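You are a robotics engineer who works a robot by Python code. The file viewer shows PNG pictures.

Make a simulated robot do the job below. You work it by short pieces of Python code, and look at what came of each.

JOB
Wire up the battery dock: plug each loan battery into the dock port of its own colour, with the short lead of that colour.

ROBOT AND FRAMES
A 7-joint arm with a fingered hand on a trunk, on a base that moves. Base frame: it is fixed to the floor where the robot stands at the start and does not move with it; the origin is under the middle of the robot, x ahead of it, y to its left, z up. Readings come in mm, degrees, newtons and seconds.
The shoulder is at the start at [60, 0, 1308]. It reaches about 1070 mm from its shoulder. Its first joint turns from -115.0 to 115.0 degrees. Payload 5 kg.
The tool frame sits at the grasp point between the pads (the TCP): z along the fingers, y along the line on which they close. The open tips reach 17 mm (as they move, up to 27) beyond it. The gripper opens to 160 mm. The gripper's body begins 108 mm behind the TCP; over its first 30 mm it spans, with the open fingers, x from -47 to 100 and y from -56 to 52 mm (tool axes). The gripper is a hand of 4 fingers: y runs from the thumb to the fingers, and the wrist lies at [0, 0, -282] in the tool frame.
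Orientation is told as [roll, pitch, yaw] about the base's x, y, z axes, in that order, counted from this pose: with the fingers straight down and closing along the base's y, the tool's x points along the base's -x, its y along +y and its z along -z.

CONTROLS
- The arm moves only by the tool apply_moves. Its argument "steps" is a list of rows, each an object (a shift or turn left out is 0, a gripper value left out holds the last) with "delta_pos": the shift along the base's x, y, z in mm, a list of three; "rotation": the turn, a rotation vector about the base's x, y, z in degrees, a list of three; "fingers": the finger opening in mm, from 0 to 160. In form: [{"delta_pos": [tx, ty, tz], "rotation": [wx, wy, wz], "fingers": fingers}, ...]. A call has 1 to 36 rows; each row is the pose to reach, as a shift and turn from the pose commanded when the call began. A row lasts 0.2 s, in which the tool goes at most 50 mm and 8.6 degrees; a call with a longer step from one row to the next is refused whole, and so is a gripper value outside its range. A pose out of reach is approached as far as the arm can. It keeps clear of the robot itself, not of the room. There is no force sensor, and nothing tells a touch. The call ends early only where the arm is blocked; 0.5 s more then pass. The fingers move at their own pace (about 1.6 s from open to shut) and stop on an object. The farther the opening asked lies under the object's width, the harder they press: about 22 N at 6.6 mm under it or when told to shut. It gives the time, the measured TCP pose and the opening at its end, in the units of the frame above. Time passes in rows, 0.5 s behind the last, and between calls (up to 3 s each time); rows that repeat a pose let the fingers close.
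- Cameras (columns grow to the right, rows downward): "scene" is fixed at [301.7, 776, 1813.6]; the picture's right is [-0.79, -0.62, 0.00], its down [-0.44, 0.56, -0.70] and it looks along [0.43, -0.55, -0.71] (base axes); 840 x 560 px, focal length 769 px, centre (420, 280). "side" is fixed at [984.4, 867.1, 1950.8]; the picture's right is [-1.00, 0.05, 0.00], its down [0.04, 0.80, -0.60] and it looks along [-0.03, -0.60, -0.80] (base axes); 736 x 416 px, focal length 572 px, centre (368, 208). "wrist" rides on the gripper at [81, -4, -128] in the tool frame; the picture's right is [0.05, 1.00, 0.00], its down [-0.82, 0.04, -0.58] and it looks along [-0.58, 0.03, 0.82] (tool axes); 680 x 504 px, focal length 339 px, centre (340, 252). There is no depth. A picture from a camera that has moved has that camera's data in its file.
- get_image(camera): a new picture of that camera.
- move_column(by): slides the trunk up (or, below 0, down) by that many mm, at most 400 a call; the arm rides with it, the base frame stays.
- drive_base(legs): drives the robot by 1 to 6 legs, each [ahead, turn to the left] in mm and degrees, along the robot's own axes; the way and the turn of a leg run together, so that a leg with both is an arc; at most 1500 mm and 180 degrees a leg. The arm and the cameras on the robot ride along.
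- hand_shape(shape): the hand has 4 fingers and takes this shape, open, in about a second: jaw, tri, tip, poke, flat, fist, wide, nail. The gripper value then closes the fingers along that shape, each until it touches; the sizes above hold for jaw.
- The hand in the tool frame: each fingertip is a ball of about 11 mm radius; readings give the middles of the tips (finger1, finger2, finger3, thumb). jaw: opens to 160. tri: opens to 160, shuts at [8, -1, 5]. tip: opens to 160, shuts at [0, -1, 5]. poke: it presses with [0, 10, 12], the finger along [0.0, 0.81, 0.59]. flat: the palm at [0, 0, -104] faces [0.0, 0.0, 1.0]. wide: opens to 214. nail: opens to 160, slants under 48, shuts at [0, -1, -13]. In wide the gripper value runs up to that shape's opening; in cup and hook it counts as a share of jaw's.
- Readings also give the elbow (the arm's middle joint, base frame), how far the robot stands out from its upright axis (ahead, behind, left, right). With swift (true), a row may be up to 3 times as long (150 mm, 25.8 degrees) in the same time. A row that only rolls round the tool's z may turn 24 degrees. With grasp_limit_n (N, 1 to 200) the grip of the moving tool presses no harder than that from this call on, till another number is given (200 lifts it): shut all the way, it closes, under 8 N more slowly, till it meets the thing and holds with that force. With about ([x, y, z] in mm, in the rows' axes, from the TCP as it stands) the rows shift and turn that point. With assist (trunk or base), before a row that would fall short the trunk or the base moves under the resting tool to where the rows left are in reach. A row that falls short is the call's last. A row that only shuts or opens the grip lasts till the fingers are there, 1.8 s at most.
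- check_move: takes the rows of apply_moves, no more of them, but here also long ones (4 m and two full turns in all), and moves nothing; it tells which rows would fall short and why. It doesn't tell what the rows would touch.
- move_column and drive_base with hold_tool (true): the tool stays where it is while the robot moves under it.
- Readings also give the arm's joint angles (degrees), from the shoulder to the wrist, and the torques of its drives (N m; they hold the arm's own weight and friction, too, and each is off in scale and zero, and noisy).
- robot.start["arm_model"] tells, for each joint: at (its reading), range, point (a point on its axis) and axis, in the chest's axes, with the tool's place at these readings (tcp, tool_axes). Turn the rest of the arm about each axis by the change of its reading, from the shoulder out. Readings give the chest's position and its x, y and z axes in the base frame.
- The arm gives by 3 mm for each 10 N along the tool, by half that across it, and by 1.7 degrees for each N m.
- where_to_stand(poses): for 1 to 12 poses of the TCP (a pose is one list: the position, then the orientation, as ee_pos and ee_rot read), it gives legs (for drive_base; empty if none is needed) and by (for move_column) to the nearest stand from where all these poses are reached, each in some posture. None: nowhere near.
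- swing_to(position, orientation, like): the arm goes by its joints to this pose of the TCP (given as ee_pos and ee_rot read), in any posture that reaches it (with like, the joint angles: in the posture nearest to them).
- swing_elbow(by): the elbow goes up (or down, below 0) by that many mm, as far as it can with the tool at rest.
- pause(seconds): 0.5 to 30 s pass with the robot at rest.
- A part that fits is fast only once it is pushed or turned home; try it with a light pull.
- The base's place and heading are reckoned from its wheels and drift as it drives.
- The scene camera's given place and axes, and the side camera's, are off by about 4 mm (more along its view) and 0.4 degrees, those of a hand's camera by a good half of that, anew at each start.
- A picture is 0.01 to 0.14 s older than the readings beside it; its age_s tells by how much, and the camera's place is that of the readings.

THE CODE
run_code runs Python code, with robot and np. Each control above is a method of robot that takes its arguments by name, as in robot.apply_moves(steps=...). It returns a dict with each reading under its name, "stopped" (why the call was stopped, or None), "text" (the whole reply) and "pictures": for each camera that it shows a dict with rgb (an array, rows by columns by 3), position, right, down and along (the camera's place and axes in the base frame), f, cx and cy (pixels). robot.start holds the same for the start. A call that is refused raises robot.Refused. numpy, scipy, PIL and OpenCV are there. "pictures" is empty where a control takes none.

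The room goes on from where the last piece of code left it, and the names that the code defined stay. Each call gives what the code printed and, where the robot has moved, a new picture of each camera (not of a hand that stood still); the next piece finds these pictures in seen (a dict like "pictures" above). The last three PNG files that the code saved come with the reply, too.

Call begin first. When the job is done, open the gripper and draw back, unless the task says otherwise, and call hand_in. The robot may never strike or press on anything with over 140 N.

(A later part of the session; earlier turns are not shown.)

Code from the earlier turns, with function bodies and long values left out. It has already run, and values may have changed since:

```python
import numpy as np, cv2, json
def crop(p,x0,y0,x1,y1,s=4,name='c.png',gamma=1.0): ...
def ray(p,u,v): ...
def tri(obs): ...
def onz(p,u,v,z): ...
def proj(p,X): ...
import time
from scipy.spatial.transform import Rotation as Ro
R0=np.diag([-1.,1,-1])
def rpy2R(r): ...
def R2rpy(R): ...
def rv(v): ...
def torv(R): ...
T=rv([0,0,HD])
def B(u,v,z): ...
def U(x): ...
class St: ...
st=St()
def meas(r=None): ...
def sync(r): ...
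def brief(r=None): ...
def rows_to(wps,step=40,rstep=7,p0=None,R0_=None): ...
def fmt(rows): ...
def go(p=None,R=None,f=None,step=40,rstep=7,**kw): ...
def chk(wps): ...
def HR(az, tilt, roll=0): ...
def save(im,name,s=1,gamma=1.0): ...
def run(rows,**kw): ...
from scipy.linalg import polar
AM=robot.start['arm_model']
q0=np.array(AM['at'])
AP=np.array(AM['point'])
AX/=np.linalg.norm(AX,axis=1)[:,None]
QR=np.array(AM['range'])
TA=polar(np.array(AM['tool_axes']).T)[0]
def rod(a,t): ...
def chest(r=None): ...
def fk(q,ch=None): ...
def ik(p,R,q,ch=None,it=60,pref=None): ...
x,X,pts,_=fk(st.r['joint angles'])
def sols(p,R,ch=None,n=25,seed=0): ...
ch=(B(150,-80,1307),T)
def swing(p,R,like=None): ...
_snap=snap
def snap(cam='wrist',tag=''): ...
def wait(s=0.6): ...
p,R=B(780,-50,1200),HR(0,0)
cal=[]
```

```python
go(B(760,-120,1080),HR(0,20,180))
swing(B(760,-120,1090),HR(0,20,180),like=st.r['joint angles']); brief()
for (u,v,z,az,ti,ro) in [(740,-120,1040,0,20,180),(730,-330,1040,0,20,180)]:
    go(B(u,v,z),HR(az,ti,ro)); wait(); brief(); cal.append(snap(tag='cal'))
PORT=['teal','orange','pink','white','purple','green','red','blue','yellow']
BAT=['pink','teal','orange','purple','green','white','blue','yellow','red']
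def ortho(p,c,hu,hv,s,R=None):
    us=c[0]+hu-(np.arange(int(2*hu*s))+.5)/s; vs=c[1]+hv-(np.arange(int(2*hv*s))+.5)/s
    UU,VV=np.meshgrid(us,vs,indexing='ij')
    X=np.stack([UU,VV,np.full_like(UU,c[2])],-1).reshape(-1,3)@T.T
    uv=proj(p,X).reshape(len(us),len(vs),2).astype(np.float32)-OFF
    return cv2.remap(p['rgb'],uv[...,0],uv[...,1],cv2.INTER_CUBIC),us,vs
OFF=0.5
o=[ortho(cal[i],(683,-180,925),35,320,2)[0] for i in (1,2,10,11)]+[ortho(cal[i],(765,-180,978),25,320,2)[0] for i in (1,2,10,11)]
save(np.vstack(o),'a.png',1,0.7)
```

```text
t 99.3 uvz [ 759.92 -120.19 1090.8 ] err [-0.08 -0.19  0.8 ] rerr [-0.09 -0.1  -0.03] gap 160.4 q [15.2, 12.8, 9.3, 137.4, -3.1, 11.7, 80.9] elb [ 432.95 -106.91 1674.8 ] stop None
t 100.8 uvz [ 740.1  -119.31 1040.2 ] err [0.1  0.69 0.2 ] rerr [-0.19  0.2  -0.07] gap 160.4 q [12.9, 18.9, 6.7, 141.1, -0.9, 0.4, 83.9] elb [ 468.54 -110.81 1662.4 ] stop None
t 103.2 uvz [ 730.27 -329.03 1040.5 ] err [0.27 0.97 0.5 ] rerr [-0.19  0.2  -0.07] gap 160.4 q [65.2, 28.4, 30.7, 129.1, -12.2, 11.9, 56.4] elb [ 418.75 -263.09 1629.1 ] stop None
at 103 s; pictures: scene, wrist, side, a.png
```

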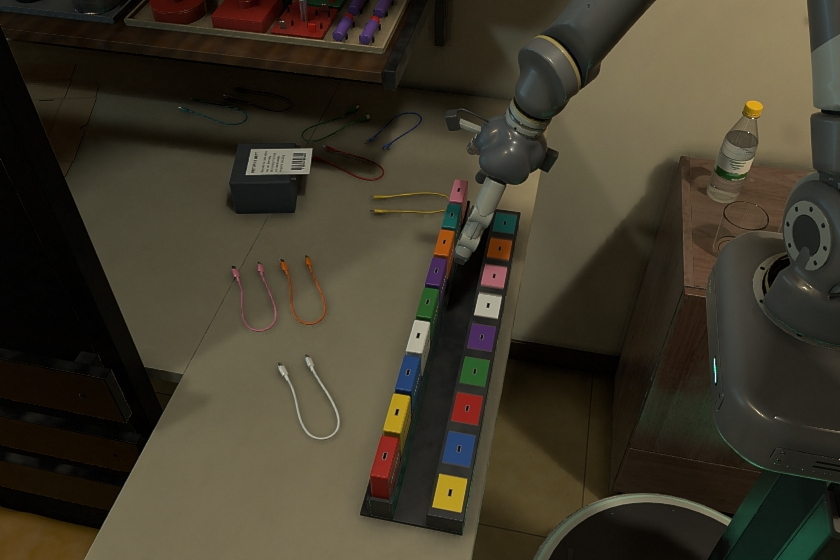

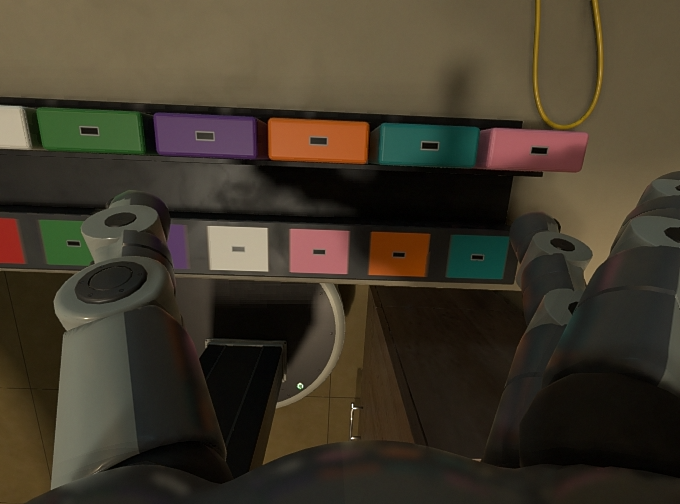

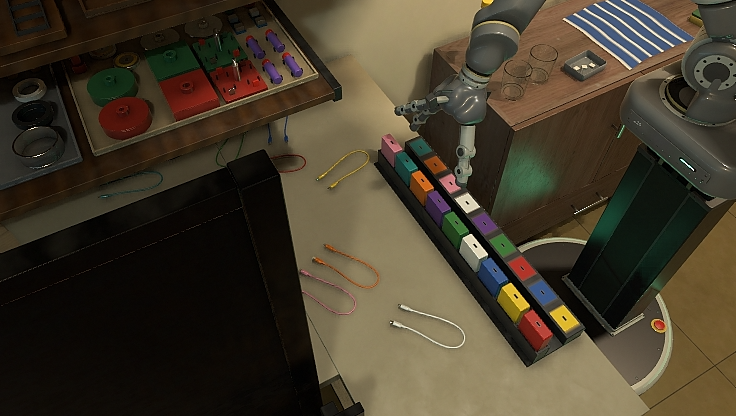

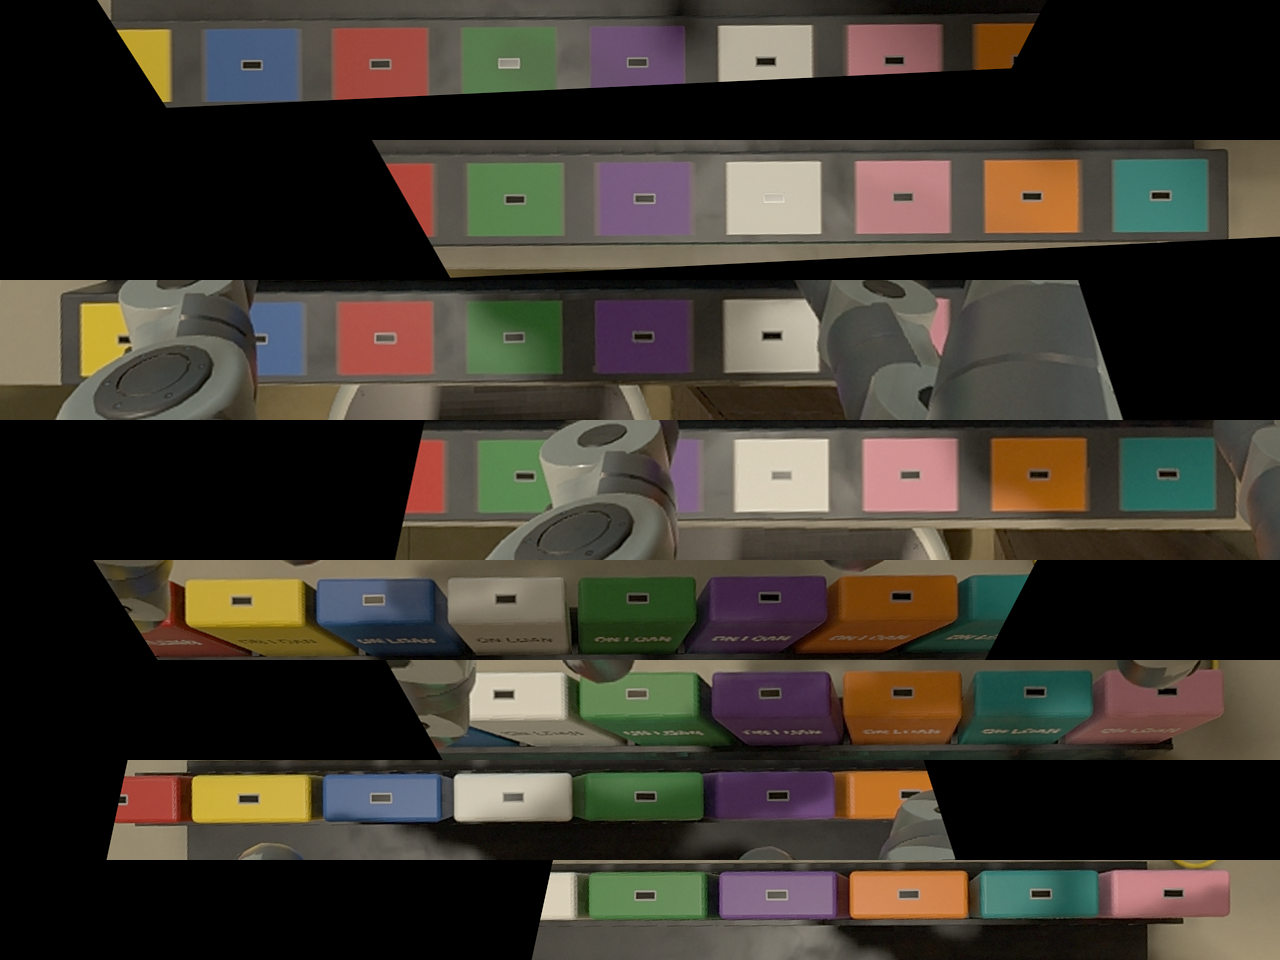

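```python
from scipy.optimize import least_squares
from scipy import ndimage as ndi
SOCK={}
for i in range(9):
    SOCK['P'+PORT[i]]=np.array([689-0.45*i,-441+i*65.5,922.])
    SOCK['B'+BAT[i]]=np.array([773-0.45*i,-441+i*65.5,979.])
def find_sock(p,c,rng=7,s=6,dbg=False):
    im,us,vs=ortho(p,c,rng+6,rng+9,s)
    uv=proj(p,B(*c))
    if not(12<uv[0]<p['rgb'].shape[1]-12 and 8<uv[1]<p['rgb'].shape[0]-8): return None
    g=im.astype(np.float32).max(2)
    def box(a,b): return ndi.uniform_filter(g,(int(a*s)|1,int(b*s)|1))*(int(a*s)|1)*(int(b*s)|1),(int(a*s)|1)*(int(b*s)|1)
    i1,n1=box(3.3,8.6);i2,n2=box(5.3,10.6)
    ins=i1/n1; rim=(i2-i1)/(n2-n1)
    sc=(rim-ins)
    m=np.zeros_like(sc,bool); m[6*s:-6*s,9*s:-9*s]=True
    nsc=sc/(rim+ins+20)
    a,b=np.unravel_index(np.argmax(np.where(m,nsc,-9)),sc.shape)
    w=np.clip(sc[a-5:a+6,b-5:b+6]-0.6*sc[a,b],0,None)
    if w.sum()<=0: return None
    aa,bb=np.mgrid[a-5:a+6,b-5:b+6]; a2=(w*aa).sum()/w.sum(); b2=(w*bb).sum()/w.sum()
    X=np.array([us[0]-a2/s,vs[0]-b2/s,c[2]])
    return dict(X=X,px=proj(p,B(*X)),q=nsc[a,b],c=sc[a,b],im=im,ab=(a2,b2))
obs=[];tiles=[]
for i,p in enumerate(cal):
    for k,c in SOCK.items():
        d=find_sock(p,c)
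        if d and d['q']>0.22 and d['c']>18:
            obs.append((i,k,d['px'])); t=d['im'].copy(); cv2.circle(t,(int(round(d['ab'][1])),int(round(d['ab'][0]))),3,(255,0,0),-1); tiles.append(cv2.resize(t,(96,78)))
while len(tiles)%14: tiles.append(tiles[0]*0)
save(np.vstack([np.hstack(tiles[i:i+14]) for i in range(0,len(tiles),14)]),'a.png')
W0=robot.start['pictures']['wrist']; e0,E0=meas(robot.start)
CR0=polar(np.mean([c['cmd'][1].T@np.c_[c['right'],c['down'],c['along']] for c in cal],0))[0]
CP0=np.mean([c['cmd'][1].T@(c['position']-c['cmd'][0]) for c in cal],0); print(CP0,CR0)
for c in cal: print(c['cmd'][1].T@(c['position']-c['cmd'][0]), torv(c['cmd'][1].T@np.c_[c['right'],c['down'],c['along']]@CR0.T))
keys=sorted(set(o[1] for o in obs))
def mkcam(pos,M,f=339.,rgb=None): return dict(position=pos,right=M[:,0],down=M[:,1],along=M[:,2],f=f,cx=340.,cy=252.,rgb=rgb)
def camof(x,i):
    e,E=cal[i]['cmd']; d=x[7+3*len(keys)+6*i:][:6]
    E=rv(d[3:])@E; e=e+d[:3]
    return mkcam(e+E@(CP0+x[:3]),E@rv(x[3:6])@CR0,339+x[6])
def res(x):
    cams=[camof(x,i) for i in range(len(cal))]
    r=[(proj(cams[i],B(*x[7+3*keys.index(k):][:3]))-px)/0.2 for i,k,px in obs]
    d=x[7+3*len(keys):].reshape(-1,6)/[.5,.5,.5,.15,.15,.15]
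    return np.r_[np.ravel(r),d.ravel(),x[6]/0.5]
x0=np.r_[np.zeros(7),np.ravel([SOCK[k] for k in keys]),np.zeros(6*len(cal))]
sol=least_squares(res,x0,loss='soft_l1');x=sol.x
print(x[:7]); r=res(x)[:2*len(obs)].reshape(-1,2)*.2; print('rms',np.sqrt((r**2).mean()),np.median(np.abs(r)),len(obs))
for k in sorted(keys,key=lambda k:(k[0],SOCK[k][1])): print(k,x[7+3*keys.index(k):][:3])
print(x[7+3*len(keys):].reshape(-1,6))
```

```text
[  81.15   -4.75 -127.7 ] [[ 0.05 -0.82 -0.58]
 [ 1.    0.04  0.03]
 [-0.   -0.58  0.82]]
[  82.32   -4.17 -126.8 ] [-0.02 -0.03  0.17]
[  80.16   -3.67 -127.6 ] [ 0.09 -0.06  0.19]
[  80.52   -6.12 -129.17] [-0.15  0.19  0.04]
[  81.14   -3.63 -128.44] [ 0.08  0.11 -0.02]
[  80.13   -3.7  -128.33] [ 0.02  0.12 -0.17]
[  80.85   -3.38 -128.4 ] [ 0.15 -0.13  0.21]
[  81.61   -5.31 -126.8 ] [ 0.18  0.27 -0.26]
[  81.13   -4.58 -126.7 ] [-0.13 -0.14 -0.11]
[  82.01   -5.14 -127.8 ] [0.12 0.07 0.05]
[  81.26   -3.87 -126.97] [-0.02 -0.25 -0.1 ]
[  81.     -6.55 -128.02] [-0.09 -0.04 -0.03]
[  81.7    -6.93 -127.34] [-0.23 -0.1   0.05]
[-0.19 -1.67 -0.33  0.05  0.14  0.11 -0.03]
rms 0.15299258429618157 0.0440953079072699 115
Bpink [ 773.29 -446.28  977.53]
Bteal [ 772.98 -379.98  977.74]
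Borange [ 772.73 -313.84  977.72]
Bpurple [ 772.31 -247.64  977.99]
Bgreen [ 772.01 -181.5   978.02]
Bwhite [ 771.7  -115.34  978.03]
Bblue [771.39 -49.14 978.09]
Byellow [771.04  17.05 978.14]
Bred [770.8   83.42 978.06]
Pteal [ 689.25 -446.55  917.15]
Porange [ 688.93 -380.28  917.44]
Ppink [ 688.6  -314.13  917.59]
Pwhite [ 688.25 -248.26  917.31]
Ppurple [ 687.93 -181.88  917.64]
Pgreen [ 687.67 -115.76  917.8 ]
Pred [687.27 -49.3  917.32]
Pblue [686.91  17.02 917.3 ]
Pyellow [686.6   83.84 917.16]
[[-1.44 -0.33 -0.14 -0.04  0.06 -0.21]
 [ 2.07  1.09  0.35  0.04 -0.16 -0.18]
 [ 0.28 -1.18  0.28  0.    0.07 -0.02]
 [-0.48 -0.   -0.42  0.05 -0.04 -0.  ]
 [ 0.3   1.05  0.23  0.01  0.13  0.25]
 [-0.16  0.    1.07 -0.    0.01 -0.2 ]
 [ 0.34 -0.25 -0.29 -0.07 -0.16  0.23]
 [-0.04 -0.61 -1.1   0.23  0.02  0.13]
 [-0.08  0.62  0.7  -0.05  0.09 -0.11]
 [ 0.63 -0.94 -0.44 -0.15  0.02  0.04]
 [-0.86  0.88  0.07 -0.12 -0.2   0.  ]
 [-0.14  0.05 -0.19 -0.03 -0.07  0.01]]
at 103 s; pictures: a.png
```

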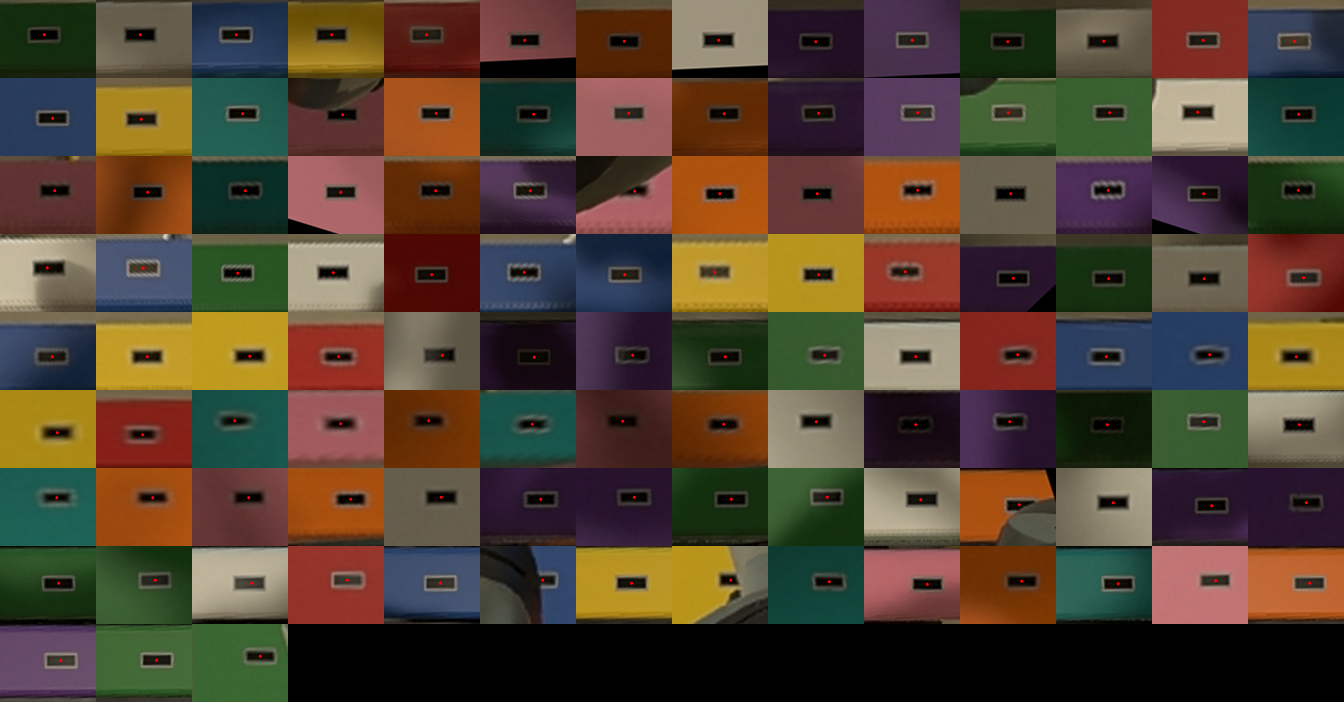

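```python
HE_t=x[:3].copy(); HE_R=rv(x[3:6]); CP=CP0+HE_t; CR=HE_R@CR0
BAx=x.copy()
lib='''
class Gf: pass
G=Gf()
def B(u,v,z): return G.T@np.array([u,v,z],float)+G.t
def U(x): return (np.array(x,float)-G.t)@G.T
def A(*a): return np.array(a,float)
def HR(az,tilt,roll=0): return rv([0,0,az])@rv([0,-tilt,0])@R0@rv([0,0,roll])
def cur(): return U(st.p),G.T.T@st.R
def mW(r=None):
    p,R=meas(r); return U(p),G.T.T@R
def brief(r=None):
    r=r or st.r; p,R=mW(r); c,C=cur()
    print('t',r['clock'],'at',p.round(1),'err',(p-c).round(1),'rerr',torv(R@C.T).round(1),'gap',r['finger_gap'],'q',np.round(r['joint angles']).astype(int),'elb',U(r['elbow']).round(0),r['stopped'] or '')
def path(wps,step=40,rstep=7,hold=0,**kw):
    w=[(B(*x[0]),G.T@x[1],x[2] if len(x)>2 else None) for x in wps]
    rows=rows_to(w,step,rstep); rows+= [rows[-1]]*hold
    return run(rows,**kw)
def go(p=None,R=None,f=None,step=40,rstep=7,hold=0,**kw):
    c,C=cur(); return path([(c if p is None else np.array(p,float),C if R is None else R,f)],step,rstep,hold,**kw)
def by(du=0,dv=0,dz=0,**kw): return go(cur()[0]+[du,dv,dz],**kw)
def chk(wps,pr=True):
    s=[{'delta_pos':[float(x) for x in B(*w[0])-st.p],'rotation':[float(x) for x in torv(G.T@w[1]@st.R.T)]} for w in wps]
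    r=robot.check_move(steps=s); ok='every row is in reach' in r['text']
    if pr or not ok: print(r['text'].split('fingertips at')[0].strip())
    return ok
def swing(p,R,like=None):
    p=B(*p);R=G.T@R
    kw={} if like is None else {'like':[float(x) for x in like]}
    r=robot.swing_to(position=[float(x) for x in p],orientation=[float(x) for x in R2rpy(R)],**kw)
    st.r=r; m,M=meas(r)
    if r['stopped'] or np.linalg.norm(m-p)>6: print('swing off',r['text'][:400]); sync(r); raise RuntimeError('swing')
    st.p=np.array(p,float); st.R=R.copy(); return r
def chest(r=None):
    r=r or st.r; return U(r['chest position']),G.T.T@polar(np.array(r['chest axes']).T)[0]
def camM(p): return np.c_[p['right'],p['down'],p['along']]
def setcam(p,pos,M):
    p['position']=pos;p['right'],p['down'],p['along']=M[:,0],M[:,1],M[:,2]; return p
def toW(p,cam):
    p=dict(p); p['cam']=cam
    if cam=='wrist':
        E=polar(camM(p))[0]@CR0.T; pos=p['position']+E@HE_t
        return setcam(p,U(pos),G.T.T@E@CR)
    return setcam(p,*FIX[cam])
def toolof(p):
    E=camM(p)@CR.T; return p['position']-E@CP,E
def snap(cam='wrist',n=1):
    ps=[robot.get_image(camera=cam)['pictures'][cam] for i in range(n)]
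    p=toW(ps[-1],cam)
    if n>1: p['rgb']=np.mean([q['rgb'] for q in ps],0).round().astype(np.uint8)
    p['cmd']=cur(); p['tips']=np.array(st.r['fingertips']); return p
def ortho(p,c,hu,hv,s):
    us=c[0]+hu-(np.arange(int(2*hu*s))+.5)/s; vs=c[1]+hv-(np.arange(int(2*hv*s))+.5)/s
    UU,VV=np.meshgrid(us,vs,indexing='ij')
    X=np.stack([UU,VV,np.full_like(UU,c[2])],-1).reshape(-1,3)
    uv=proj(p,X).reshape(len(us),len(vs),2).astype(np.float32)-0.5
    uv[(((X-p['position'])@p['along'])<1).reshape(uv.shape[:2])]=-50
    return cv2.remap(p['rgb'],uv[...,0],uv[...,1],cv2.INTER_CUBIC),us,vs
def gam(im,g): return (255*(im/255.)**g).astype(np.uint8)
def omap(p,c,hu,hv,s,grid=10,g=0.7,lab=2):
    im,us,vs=ortho(p,c,hu,hv,s); im=gam(im,g).copy()
    for u in np.arange(np.ceil(us[-1]/grid)*grid,us[0],grid):
        y=int(round((us[0]-u)*s)); cv2.line(im,(0,y),(6,y),(0,255,255),1)
        if round(u/grid)%lab==0: cv2.putText(im,'%d'%u,(8,y+4),0,0.38,(0,255,255),1)
        for v in np.arange(np.ceil(vs[-1]/grid)*grid,vs[0],grid):
            x=int(round((vs[0]-v)*s)); im[max(y-1,0):y+1,max(x-1,0):x+1]=(0,255,255)
    for v in np.arange(np.ceil(vs[-1]/grid)*grid,vs[0],grid):
        x=int(round((vs[0]-v)*s)); cv2.line(im,(x,0),(x,6),(0,255,255),1)
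        if round(v/grid)%lab==0: cv2.putText(im,'%d'%v,(x-16,18),0,0.38,(0,255,255),1)
    return im
def find_sock(p,c,rng=5,s=6):
    if (np.array(c)-p['position'])@p['along']<30: return None
    uv=proj(p,c)
    if not(12<uv[0]<p['rgb'].shape[1]-12 and 8<uv[1]<p['rgb'].shape[0]-8): return None
    im,us,vs=ortho(p,c,rng+6,rng+9,s)
    g=im.astype(np.float32).max(2)
    def box(a,b): return ndi.uniform_filter(g,(int(a*s)|1,int(b*s)|1))*(int(a*s)|1)*(int(b*s)|1),(int(a*s)|1)*(int(b*s)|1)
    i1,n1=box(3.3,8.6);i2,n2=box(5.3,10.6)
    ins=i1/n1; rim=(i2-i1)/(n2-n1); sc=(rim-ins)
    m=np.zeros_like(sc,bool); m[6*s:-6*s,9*s:-9*s]=True
    nsc=sc/(rim+ins+20)
    a,b=np.unravel_index(np.argmax(np.where(m,nsc,-9)),sc.shape)
    w=np.clip(sc[a-5:a+6,b-5:b+6]-0.6*sc[a,b],0,None)
    if w.sum()<=0: return None
    aa,bb=np.mgrid[a-5:a+6,b-5:b+6]; a2=(w*aa).sum()/w.sum(); b2=(w*bb).sum()/w.sum()
    X=np.array([us[0]-a2/s,vs[0]-b2/s,c[2]])
    return dict(X=X,px=proj(p,X),q=nsc[a,b],c=sc[a,b],im=im,ab=(a2,b2))
def pnp(p,rng=5,sp=1.0,sr=0.15,qmin=0.22,pr=True,extra=[],skip=()):
    ob=[]
    for k,c in SOCK.items():
        if k in skip or k in USED: continue
        d=find_sock(p,c,rng)
        if d and d['q']>qmin and d['c']>15: ob.append((k,c,d['px']))
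    ob+=extra
    if not ob:
        if pr: print('pnp: no sockets')
        return p
    pos,M=p['position'].copy(),camM(p); q=dict(p)
    X=np.array([o[1] for o in ob]); px=np.array([o[2] for o in ob])
    def f(x):
        setcam(q,pos+x[:3],rv(x[3:])@M); return np.r_[((proj(q,X)-px)/0.15).ravel(),x[:3]/sp,x[3:]/sr]
    s=least_squares(f,np.zeros(6),loss='soft_l1'); s=least_squares(f,s.x,loss='cauchy',f_scale=2); r=np.linalg.norm(f(s.x)[:-6].reshape(-1,2),axis=1)*.15
    if pr: print('pnp',s.x.round(2),'n',len(ob),'good',int((r<0.5).sum()),'med %.2f'%np.median(r))
    q['good']=int((r<0.5).sum()); q['dx']=s.x
    return q
'''
oldT=T.copy(); oldS={k:oldT@BAx[7+3*keys.index(k):][:3] for k in keys}
calO=[camof(BAx,i) for i in range(len(cal))]
exec(lib); USED=set()
G.T=rv([0,0,26.283]); G.t=np.zeros(3)
G.t=oldS['Bgreen']-G.T@A(772,-181.5,978)
for k in sorted(keys): print(k,U(oldS[k]))
for i in range(9):
    SOCK['P'+PORT[i]]=A(687.95,-181.5+(i-4)*66.2,917.4); SOCK['B'+BAT[i]]=A(772,-181.5+(i-4)*66.2,978)
calW=[]
for c,o in zip(cal,calO):
    q=dict(c); setcam(q,U(o['position']),G.T.T@camM(o)); calW.append(pnp(q,pr=False))
print([round(float(np.linalg.norm(q['dx'][:3])),2) for q in calW])
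FIX={}
for k in ['scene','side']:
    p=robot.start['pictures'][k]; FIX[k]=(U(p['position']),G.T.T@polar(camM(p))[0])
    p=toW(p,k); q=pnp(p,rng=16,sp=4,sr=.4,qmin=0.1); FIX[k]=(q['position'],camM(q))
    q=pnp(toW(robot.start['pictures'][k],k),rng=3,sp=4,sr=.4,qmin=0.1); FIX[k]=(q['position'],camM(q))
S=toW(robot.start['pictures']['scene'],'scene');D=toW(robot.start['pictures']['side'],'side')
save(np.vstack([np.hstack([omap(p,(975,-90,z),35,45,4) for p in (calW[0],calW[2],calW[6])]) for z in (880,884,888)]),'a.png')
```

```text
Bblue [772.04 -49.14 978.07]
Bgreen [ 772.  -181.5  978. ]
Borange [ 772.07 -313.85  977.7 ]
Bpink [ 771.97 -446.29  977.51]
Bpurple [ 771.98 -247.65  977.97]
Bred [772.1   83.42 978.04]
Bteal [ 771.99 -379.98  977.72]
Bwhite [ 772.02 -115.34  978.01]
Byellow [772.01  17.05 978.12]
Pblue [687.88  17.43 917.28]
Pgreen [ 687.99 -115.35  917.78]
Porange [ 687.94 -379.87  917.42]
Ppink [ 687.94 -313.72  917.57]
Ppurple [ 687.92 -181.47  917.62]
Pred [687.91 -48.88 917.3 ]
Pteal [ 687.94 -446.15  917.13]
Pwhite [ 687.91 -247.85  917.29]
Pyellow [687.9   84.26 917.14]
[0.33, 0.63, 0.46, 0.21, 0.34, 1.14, 0.86, 0.28, 0.58, 0.37, 0.3, 0.42]
pnp [ 4.29  3.75  4.04  0.43 -0.22  0.06] n 18 good 18 med 0.05
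pnp [ 0.25 -0.08  0.67  0.02  0.02  0.  ] n 18 good 18 med 0.05
pnp [ 4.72 -9.68  2.92  0.13 -0.26 -0.39] n 18 good 18 med 0.11
pnp [ 0.48 -1.09  0.95  0.06 -0.   -0.03] n 18 good 18 med 0.12
at 103 s; pictures: a.png
```

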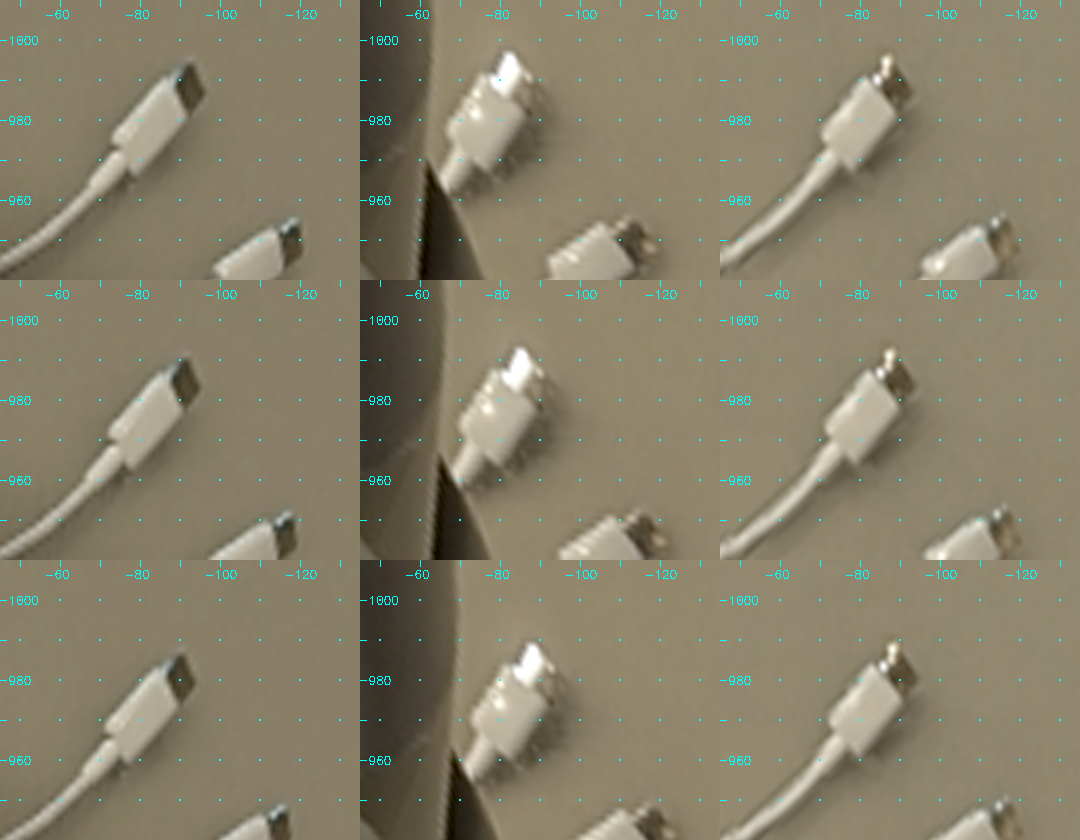

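```python
go([800,-200,1080],HR(0,25,180))
go([930,-80,1040],HR(-40,30,180),70); brief()
go([960,-88,930]); wait(); brief(); v1=snap(n=3)
go([985,-60,930],HR(-40,15,180)); wait(); v2=snap(n=3)
go([930,-125,930],HR(-40,30,180)); wait(); v3=snap(n=3)
save(np.hstack([omap(p,(960,-92,885.5),45,40,6,grid=5) for p in (v1,v2,v3)]),'a.png')
```

```text
t 106.6 at [ 930.   -79.4 1040.8] err [0.  0.6 0.8] rerr [ 0.2  0.4 -0.3] gap 69.1 q [-42  45 -40 109   7  18 131] elb [ 551.   99. 1556.] 
t 108.3 at [961.3 -87.2 929.4] err [ 1.3  0.8 -0.6] rerr [ 0.1 -0.1 -0.2] gap 70.3 q [-34  60 -33 100  13  11 132] elb [ 616.  102. 1475.]
at 112 s; pictures: scene, wrist, side, a.png
```

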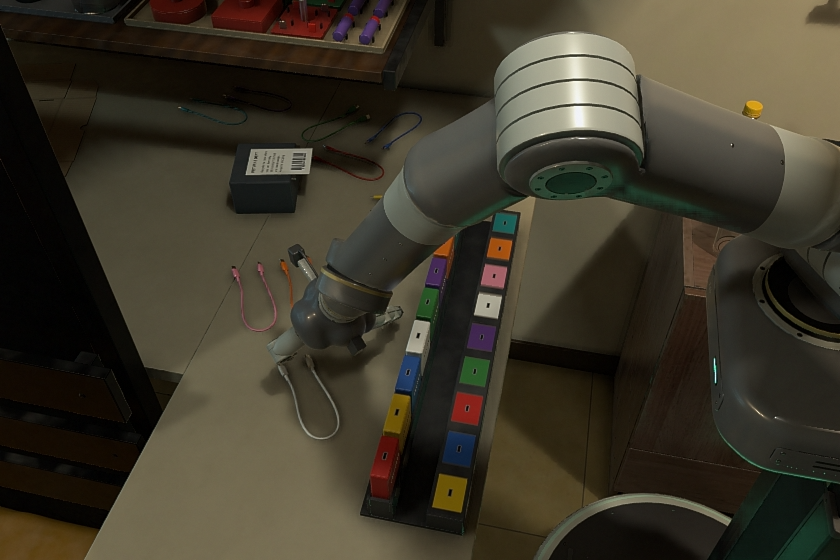

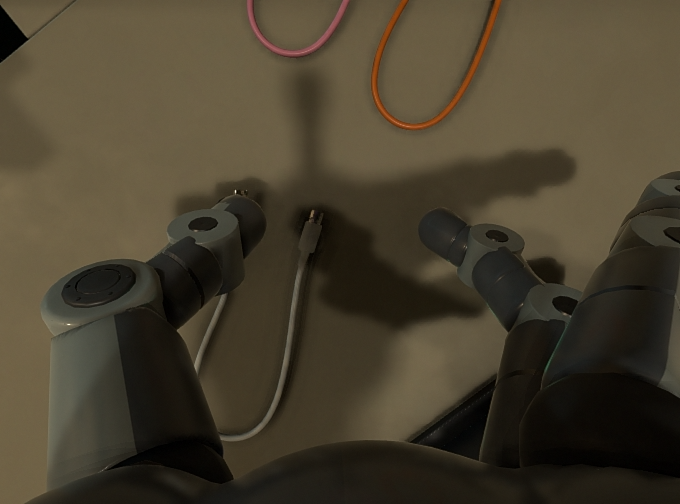

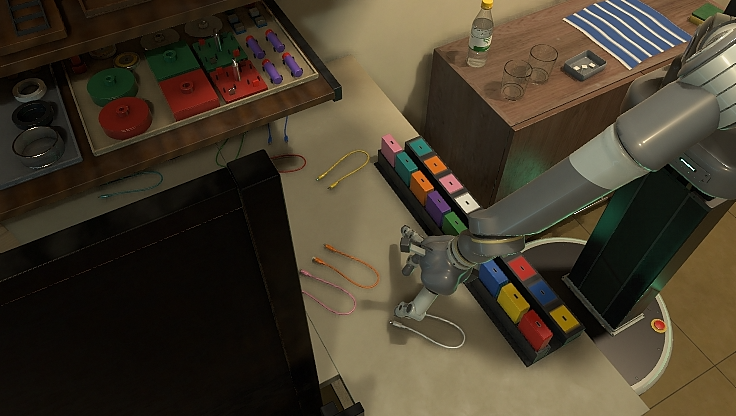

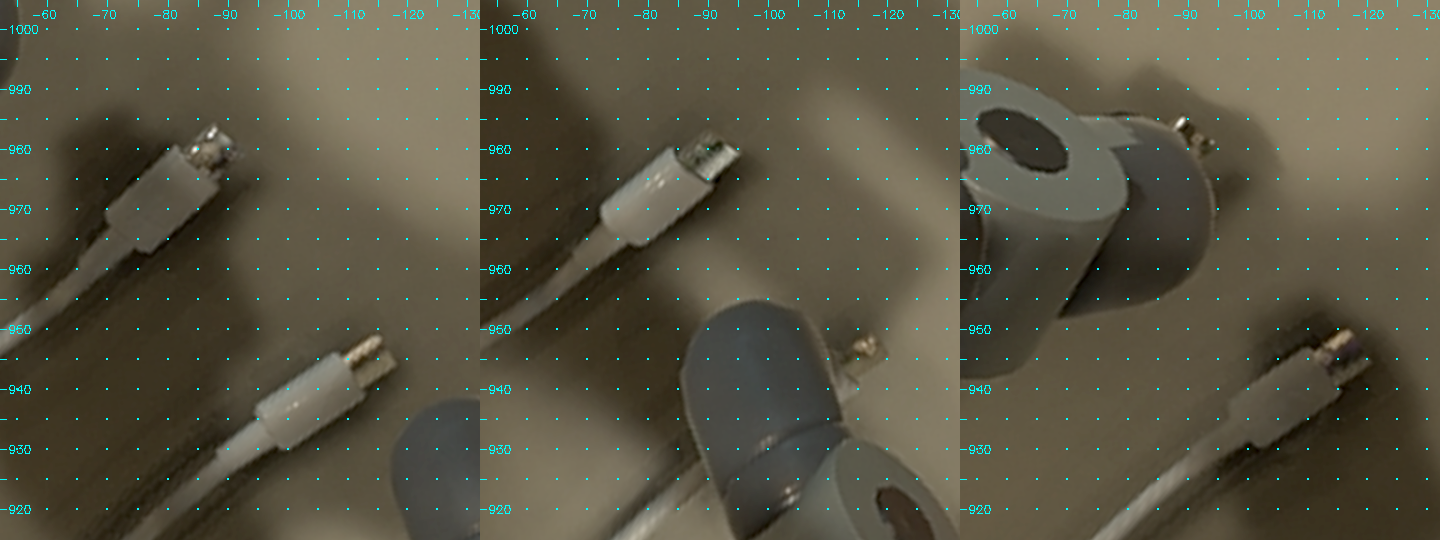

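```python
go([930,-110,1030]); 
go([950,-80,1040],HR(-10,30,90)); go([980,-60,1040],HR(20,35,0)); brief()
def camat(cpos,R): return np.array(cpos,float)-R@CP
R=HR(40,45,0); tgt=A(940,-106,885); d=A(np.cos(np.radians(40)),np.sin(np.radians(40)),0)
p=camat(tgt-d*85+[0,0,68],R); print(p)
chk([(p+[0,0,80],R),(p,R)])
go(p+[0,0,80],R); go(p); wait(); brief(); v4=snap(n=4)
save(v4,'a.png',2,0.6)
uv=proj(v4,tgt).astype(int); print(uv)
crop(v4,max(uv[0]-70,0),max(uv[1]-35,0),uv[0]+90,uv[1]+125,7,'b.png',0.6)
```

```text
t 121.2 at [ 979.4  -59.3 1039.4] err [-0.6  0.7 -0.6] rerr [-0.2 -0.3  0. ] gap 70.3 q [-30  48 -42 109 -65 -44  -4] elb [ 596.   52. 1540.] 
[983.96 -60.72 919.72]
every row is in reach
t 123.9 at [984.9 -61.1 921. ] err [ 0.9 -0.4  1.3] rerr [ 0.2 -0.1 -0.1] gap 70.3 q [-14  66 -32 100 -44 -67 -30] elb [ 673.  -14. 1435.] 
[338  58]
at 124 s; pictures: scene, wrist, side, a.png, b.png
```

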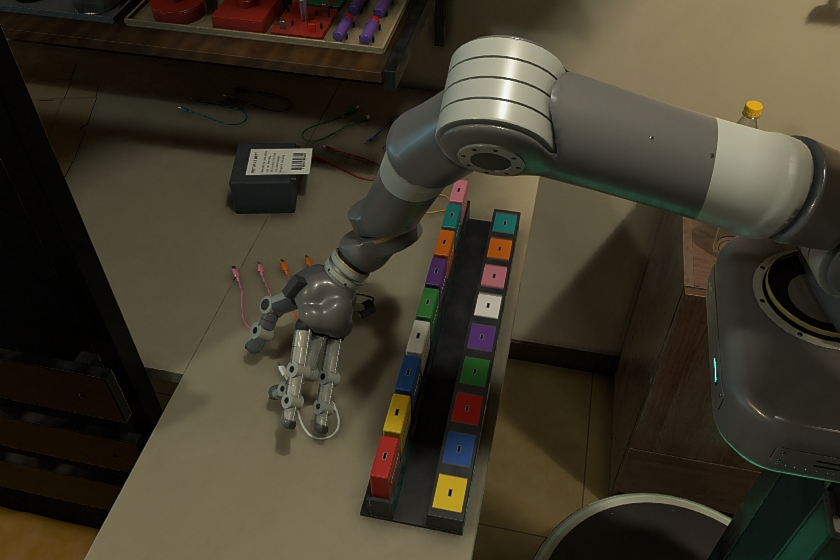

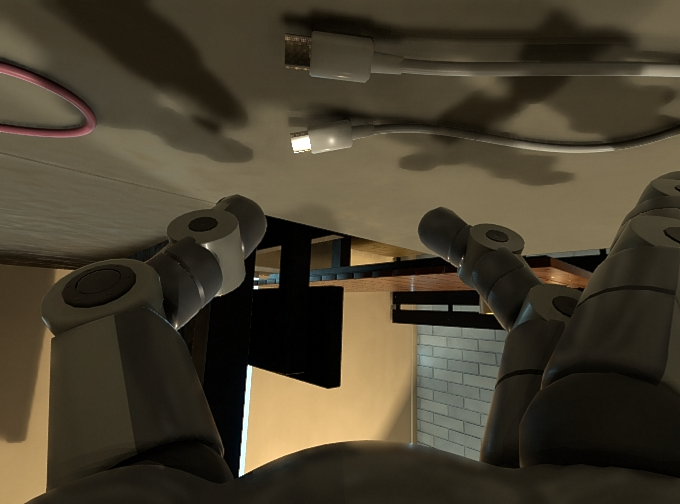

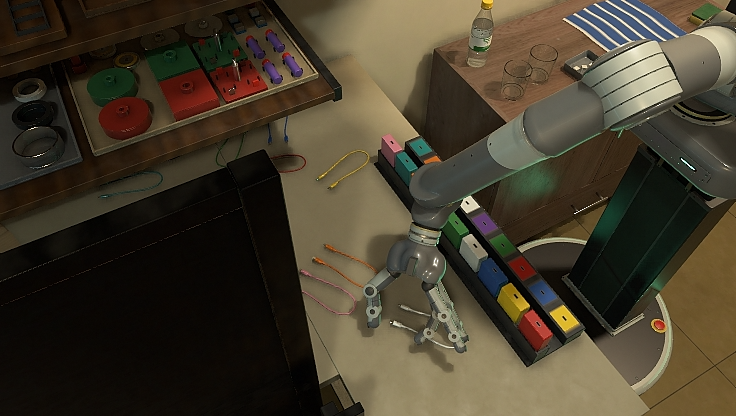

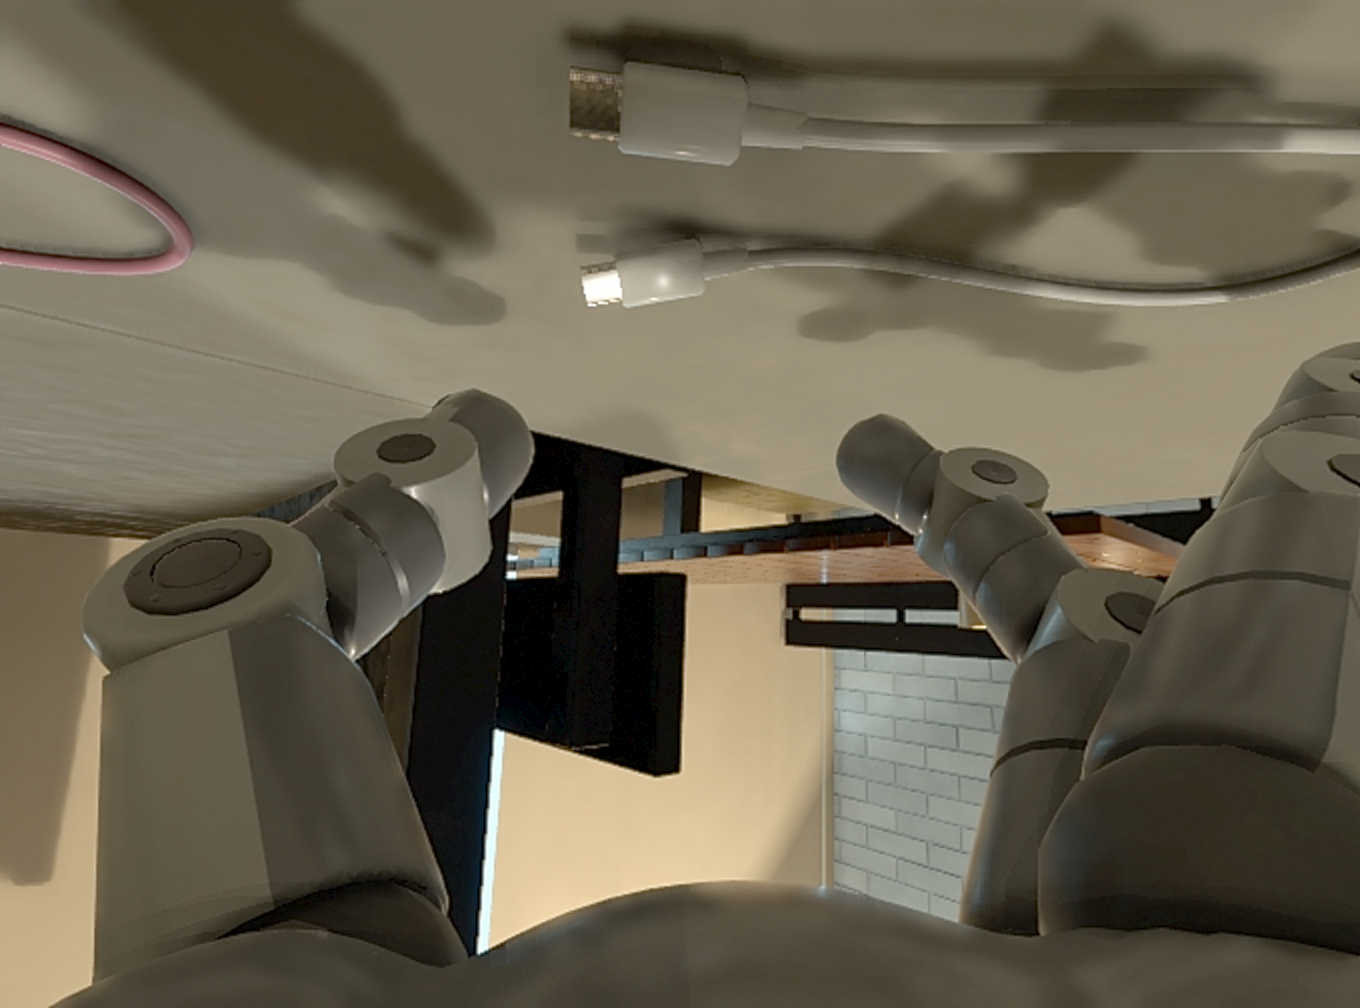

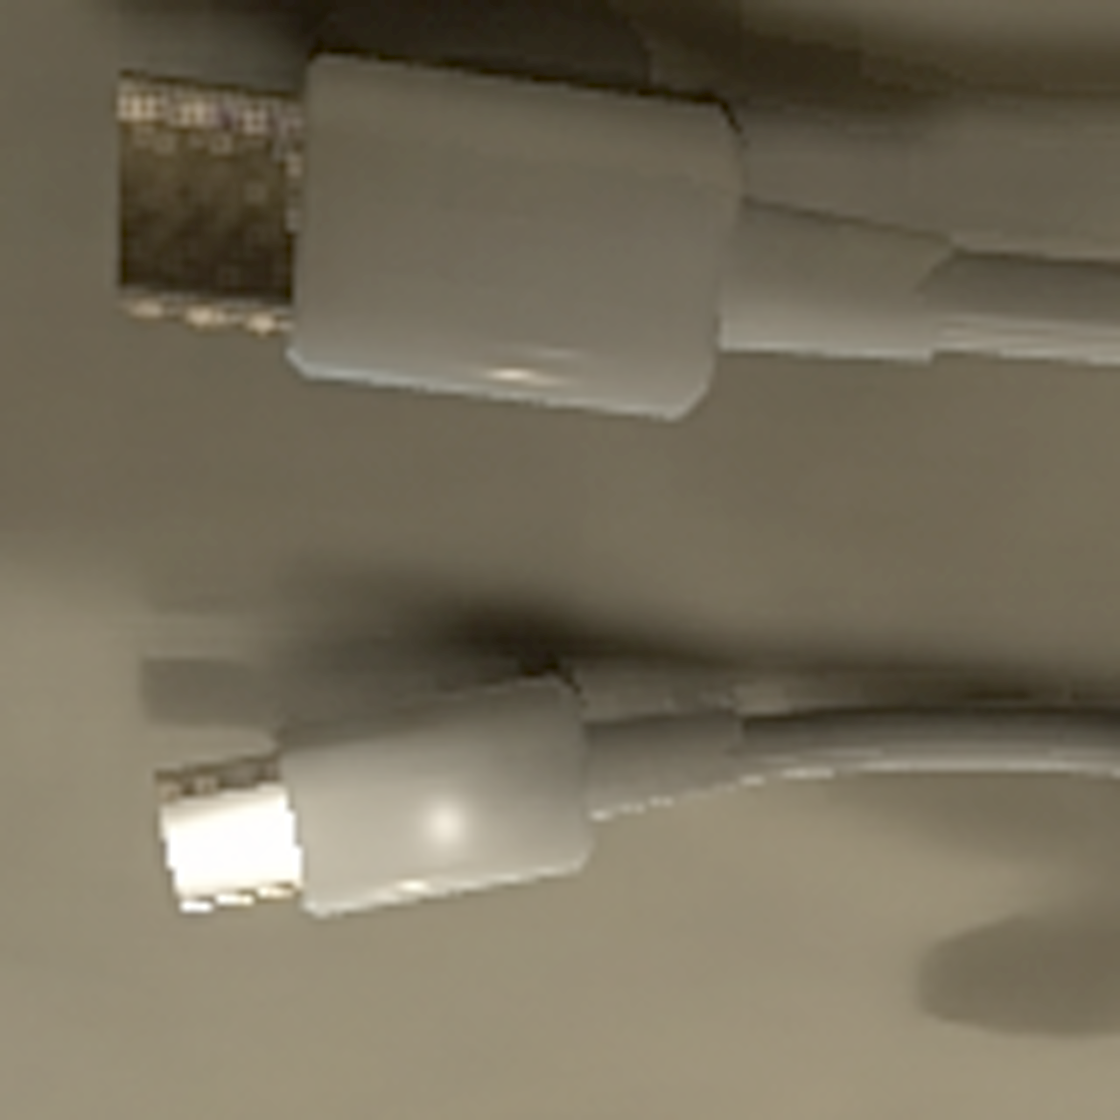

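```python
vs_=[v4]
for az in (5,-40):
    R=HR(az,40,0); tgt=A(955,-95,885); d=A(np.cos(np.radians(az)),np.sin(np.radians(az)),0)
    p=camat(tgt-d*85+[0,0,95 if az>0 else 85],R); print(p,p+R@CP)
    go(p,R); wait(); vs_.append(snap(n=4))
lib2='''
DIM=dict(bw=11.5,bt=6.5,bl=15.5,tw=8.25,tt=2.4,tl=6.6,r0=2.3,r1=1.9,rl=8.0,n=2.6)
ANG=np.linspace(0,2*np.pi,20,endpoint=False)
def sup(w,t,n): return np.c_[w/2*np.sign(np.cos(ANG))*np.abs(np.cos(ANG))**(2/n),t/2*np.sign(np.sin(ANG))*np.abs(np.sin(ANG))**(2/n)]
def stad(w,t):
    a=ANG+np.pi/20; return np.c_[(w-t)/2*np.sign(np.cos(a))+t/2*np.cos(a),t/2*np.sin(a)]
def parts(d=None):
    # plug frame: origin at the shoulder (body front), x to the tip, y the width, z the thickness
    d=d or DIM
    def ex(c0,x0,c1,x1): return np.r_[np.c_[np.full(20,x0),c0],np.c_[np.full(20,x1),c1]]
    b=sup(d['bw'],d['bt'],d['n']); t=stad(d['tw'],d['tt'])
    return [ex(t,0,t,d['tl']),ex(b,-d['bl'],b,0),ex(sup(2*d['r0'],2*d['r0'],2),-d['bl'],sup(2*d['r1'],2*d['r1'],2),-d['bl']-d['rl'])]
def hull(uv): return cv2.convexHull(uv.astype(np.float32))[:,0].astype(float)
def inside(H,X,m=0.):
    E=np.roll(H,-1,0)-H; L=np.linalg.norm(E,axis=1)+1e-9; N=np.c_[E[:,1],-E[:,0]]/L[:,None]
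    return (X@N.T-(N*H).sum(1)).max(1)<m
def outline(p,X,M,PT,ds=0.8):
    Hs=[hull(proj(p,X+P@M.T)) for P in PT]
    front=(p['position']-X)@M[:,0]>-8
    order=[0,1,2] if front else [2,1,0]
    out=[]
    for j,i in enumerate(order):
        H=Hs[i]; E=np.roll(H,-1,0)-H; L=np.linalg.norm(E,axis=1)+1e-9; cs=np.r_[0,np.cumsum(L)]
        n=[40,80,30][i]; s=(np.arange(n)+.5)*cs[-1]/n; k=np.searchsorted(cs,s)-1
        Pt=H[k]+E[k]*((s-cs[k])/L[k])[:,None]; N=np.c_[E[k,1],-E[k,0]]/L[k,None]
        ok=np.ones(n,bool)
        for i2 in order[:j]: ok&=~inside(Hs[i2],Pt,0.3 if i!=1 else -0.3)
        if i==2:
            ax=proj(p,X-M[:,0]*30)-proj(p,X); ax/=np.linalg.norm(ax); ok&=np.abs(N@ax)<0.6
        out.append((Pt[ok],N[ok],np.full(ok.sum(),cs[-1]/n*[1,1,.7][i])))
    return [np.concatenate(z) for z in zip(*out)]
def prep(p,sig=0.6):
    key='g%.1f'%sig
    if key not in p:
        im=np.sqrt(p['rgb'].astype(np.float32)/255+0.01)
        l=im.mean(2,keepdims=True); im=np.concatenate([l,1.5*(im-l)],2)
        im=cv2.GaussianBlur(im,(0,0),sig)
        p[key]=(cv2.Sobel(im,-1,1,0,ksize=1)/2*(sig+.4),cv2.Sobel(im,-1,0,1,ksize=1)/2*(sig+.4))
    return p[key]
def score(p,X,M,PT,sig=0.6):
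    Pt,N,w=outline(p,X,M,PT); gx,gy=prep(p,sig); m=(Pt-0.5).astype(np.float32)[None]
    a=cv2.remap(gx,m,None,cv2.INTER_CUBIC)[0]; b=cv2.remap(gy,m,None,cv2.INTER_CUBIC)[0]
    gn=np.linalg.norm(a*N[:,:1]+b*N[:,1:],axis=1); gt=np.linalg.norm(a*N[:,1:]-b*N[:,:1],axis=1)
    s=np.clip(gn-0.6*gt,0,None); s=s/(s+0.025)
    if p.get('mask') is not None:
        k=cv2.remap(p['mask'],m,None,cv2.INTER_LINEAR)[0]; s=s*(1-k)+0.3*k
    return (s*w).sum()/w.sum()
def cem(f,x0,s0,it=25,n=60,seed=0):
    rg=np.random.default_rng(seed); m=np.array(x0,float); C=np.diag(np.array(s0,float)**2); best=(f(m),m.copy())
    for i in range(it):
        Xs=rg.multivariate_normal(m,C,n); Xs[0]=best[1]; F=np.array([f(x) for x in Xs]); o=np.argsort(-F)[:n//5]
        if F[o[0]]>best[0]: best=(F[o[0]],Xs[o[0]].copy())
        w=np.log(len(o)+.5)-np.log(np.arange(len(o))+1); w/=w.sum()
        d=Xs[o]-m; C=0.55*C+0.45*(d.T*w)@d; m=w@Xs[o]
    return best
def PM(az,pitch=0,roll=0): return rv([0,0,az])@rv([0,pitch,0])@rv([roll,0,0])
def angs(M):
    a=Ro.from_matrix(M).as_euler('ZYX',degrees=True); a[2]=(a[2]+90)%180-90; return a
def overlay(p,X,M,half=None,size=420,g=0.6,more=(),draw=True,c=None):
    c=proj(p,X-M[:,0]*6) if c is None else c
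    half=half or int(max(12,22*p['f']/((X-p['position'])@p['along'])))
    s=size/(2*half); x0,y0=c[0]-half,c[1]-half
    Am=np.array([[1/s,0,x0+0.5/s-0.5],[0,1/s,y0+0.5/s-0.5]])
    im=cv2.warpAffine(p['rgb'],Am,(size,size),flags=cv2.INTER_CUBIC|cv2.WARP_INVERSE_MAP)
    im=np.clip(im*(235./max(np.percentile(im,99),60)),0,255); im=gam(im,g+0.15).copy()
    if draw:
        for q in outline(p,X,M,parts())[0]: cv2.circle(im,tuple(np.round((q-[x0,y0])*s).astype(int).tolist()),1,(0,255,0),-1)
    for L,col in more:
        cv2.polylines(im,[np.round((proj(p,np.array(L))-[x0,y0])*s).astype(np.int32)],True,col,1)
    return im
def fitplug(ps,X,M,sx=(2,2,2),sr=(25,5,5),it=22,n=50,prior=None,seeds=1):
    PT=parts(); res=[]
    def pose(x):
        M2=M@rv(x[3:6]); return X+x[:3]+(M2-M)[:,0]*6,M2
    for sd in range(seeds):
        x=np.zeros(6); s=np.r_[sx,sr]+1e-4
        for sig,sc in ((1.4,1),(0.6,0.35)):
            def f(x):
                a,b=pose(x); return np.mean([score(p,a,b,PT,sig) for p in ps])-(prior(a,b) if prior else 0)
            v,x=cem(f,x,s*sc,it//2+3,n,sd)
        res.append((v,)+pose(x))
    res.sort(key=lambda r:-r[0]); return res
'''
exec(lib2)
t0=time.time()
VW=[v1,v2,v3]+vs_
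f1=fitplug([v1,v2]+vs_,A(977,-85,886),PM(-45,0,30),seeds=2); f2=fitplug([v1,v3]+vs_,A(942.5,-112,886),PM(-50,0,-30),sr=(50,5,5),seeds=2)
for f in f1+f2: print(round(f[0],3),f[1],angs(f[2]))
print(time.time()-t0)
save(np.vstack([np.hstack([overlay(p,*f1[0][1:],size=280) for p in [v1,v2]+vs_]),np.hstack([overlay(p,*f2[0][1:],size=280) for p in [v1,v3]+vs_])]),'a.png')
```

```text
[1013.53  -83.43  933.97] [ 870.32 -102.41  980.  ]
[1004.57 -128.21  923.97] [889.89 -40.36 970.  ]
0.399 [978.6  -86.95 889.05] [-48.21 -12.51   9.57]
0.399 [978.61 -86.95 889.04] [-47.97 -12.47   9.47]
0.364 [ 942.85 -112.35  885.43] [-55.81  -1.2   48.71]
0.351 [ 942.83 -112.42  885.42] [-55.94  -4.17  49.33]
20.065378427505493
at 129 s; pictures: scene, wrist, side, a.png
```

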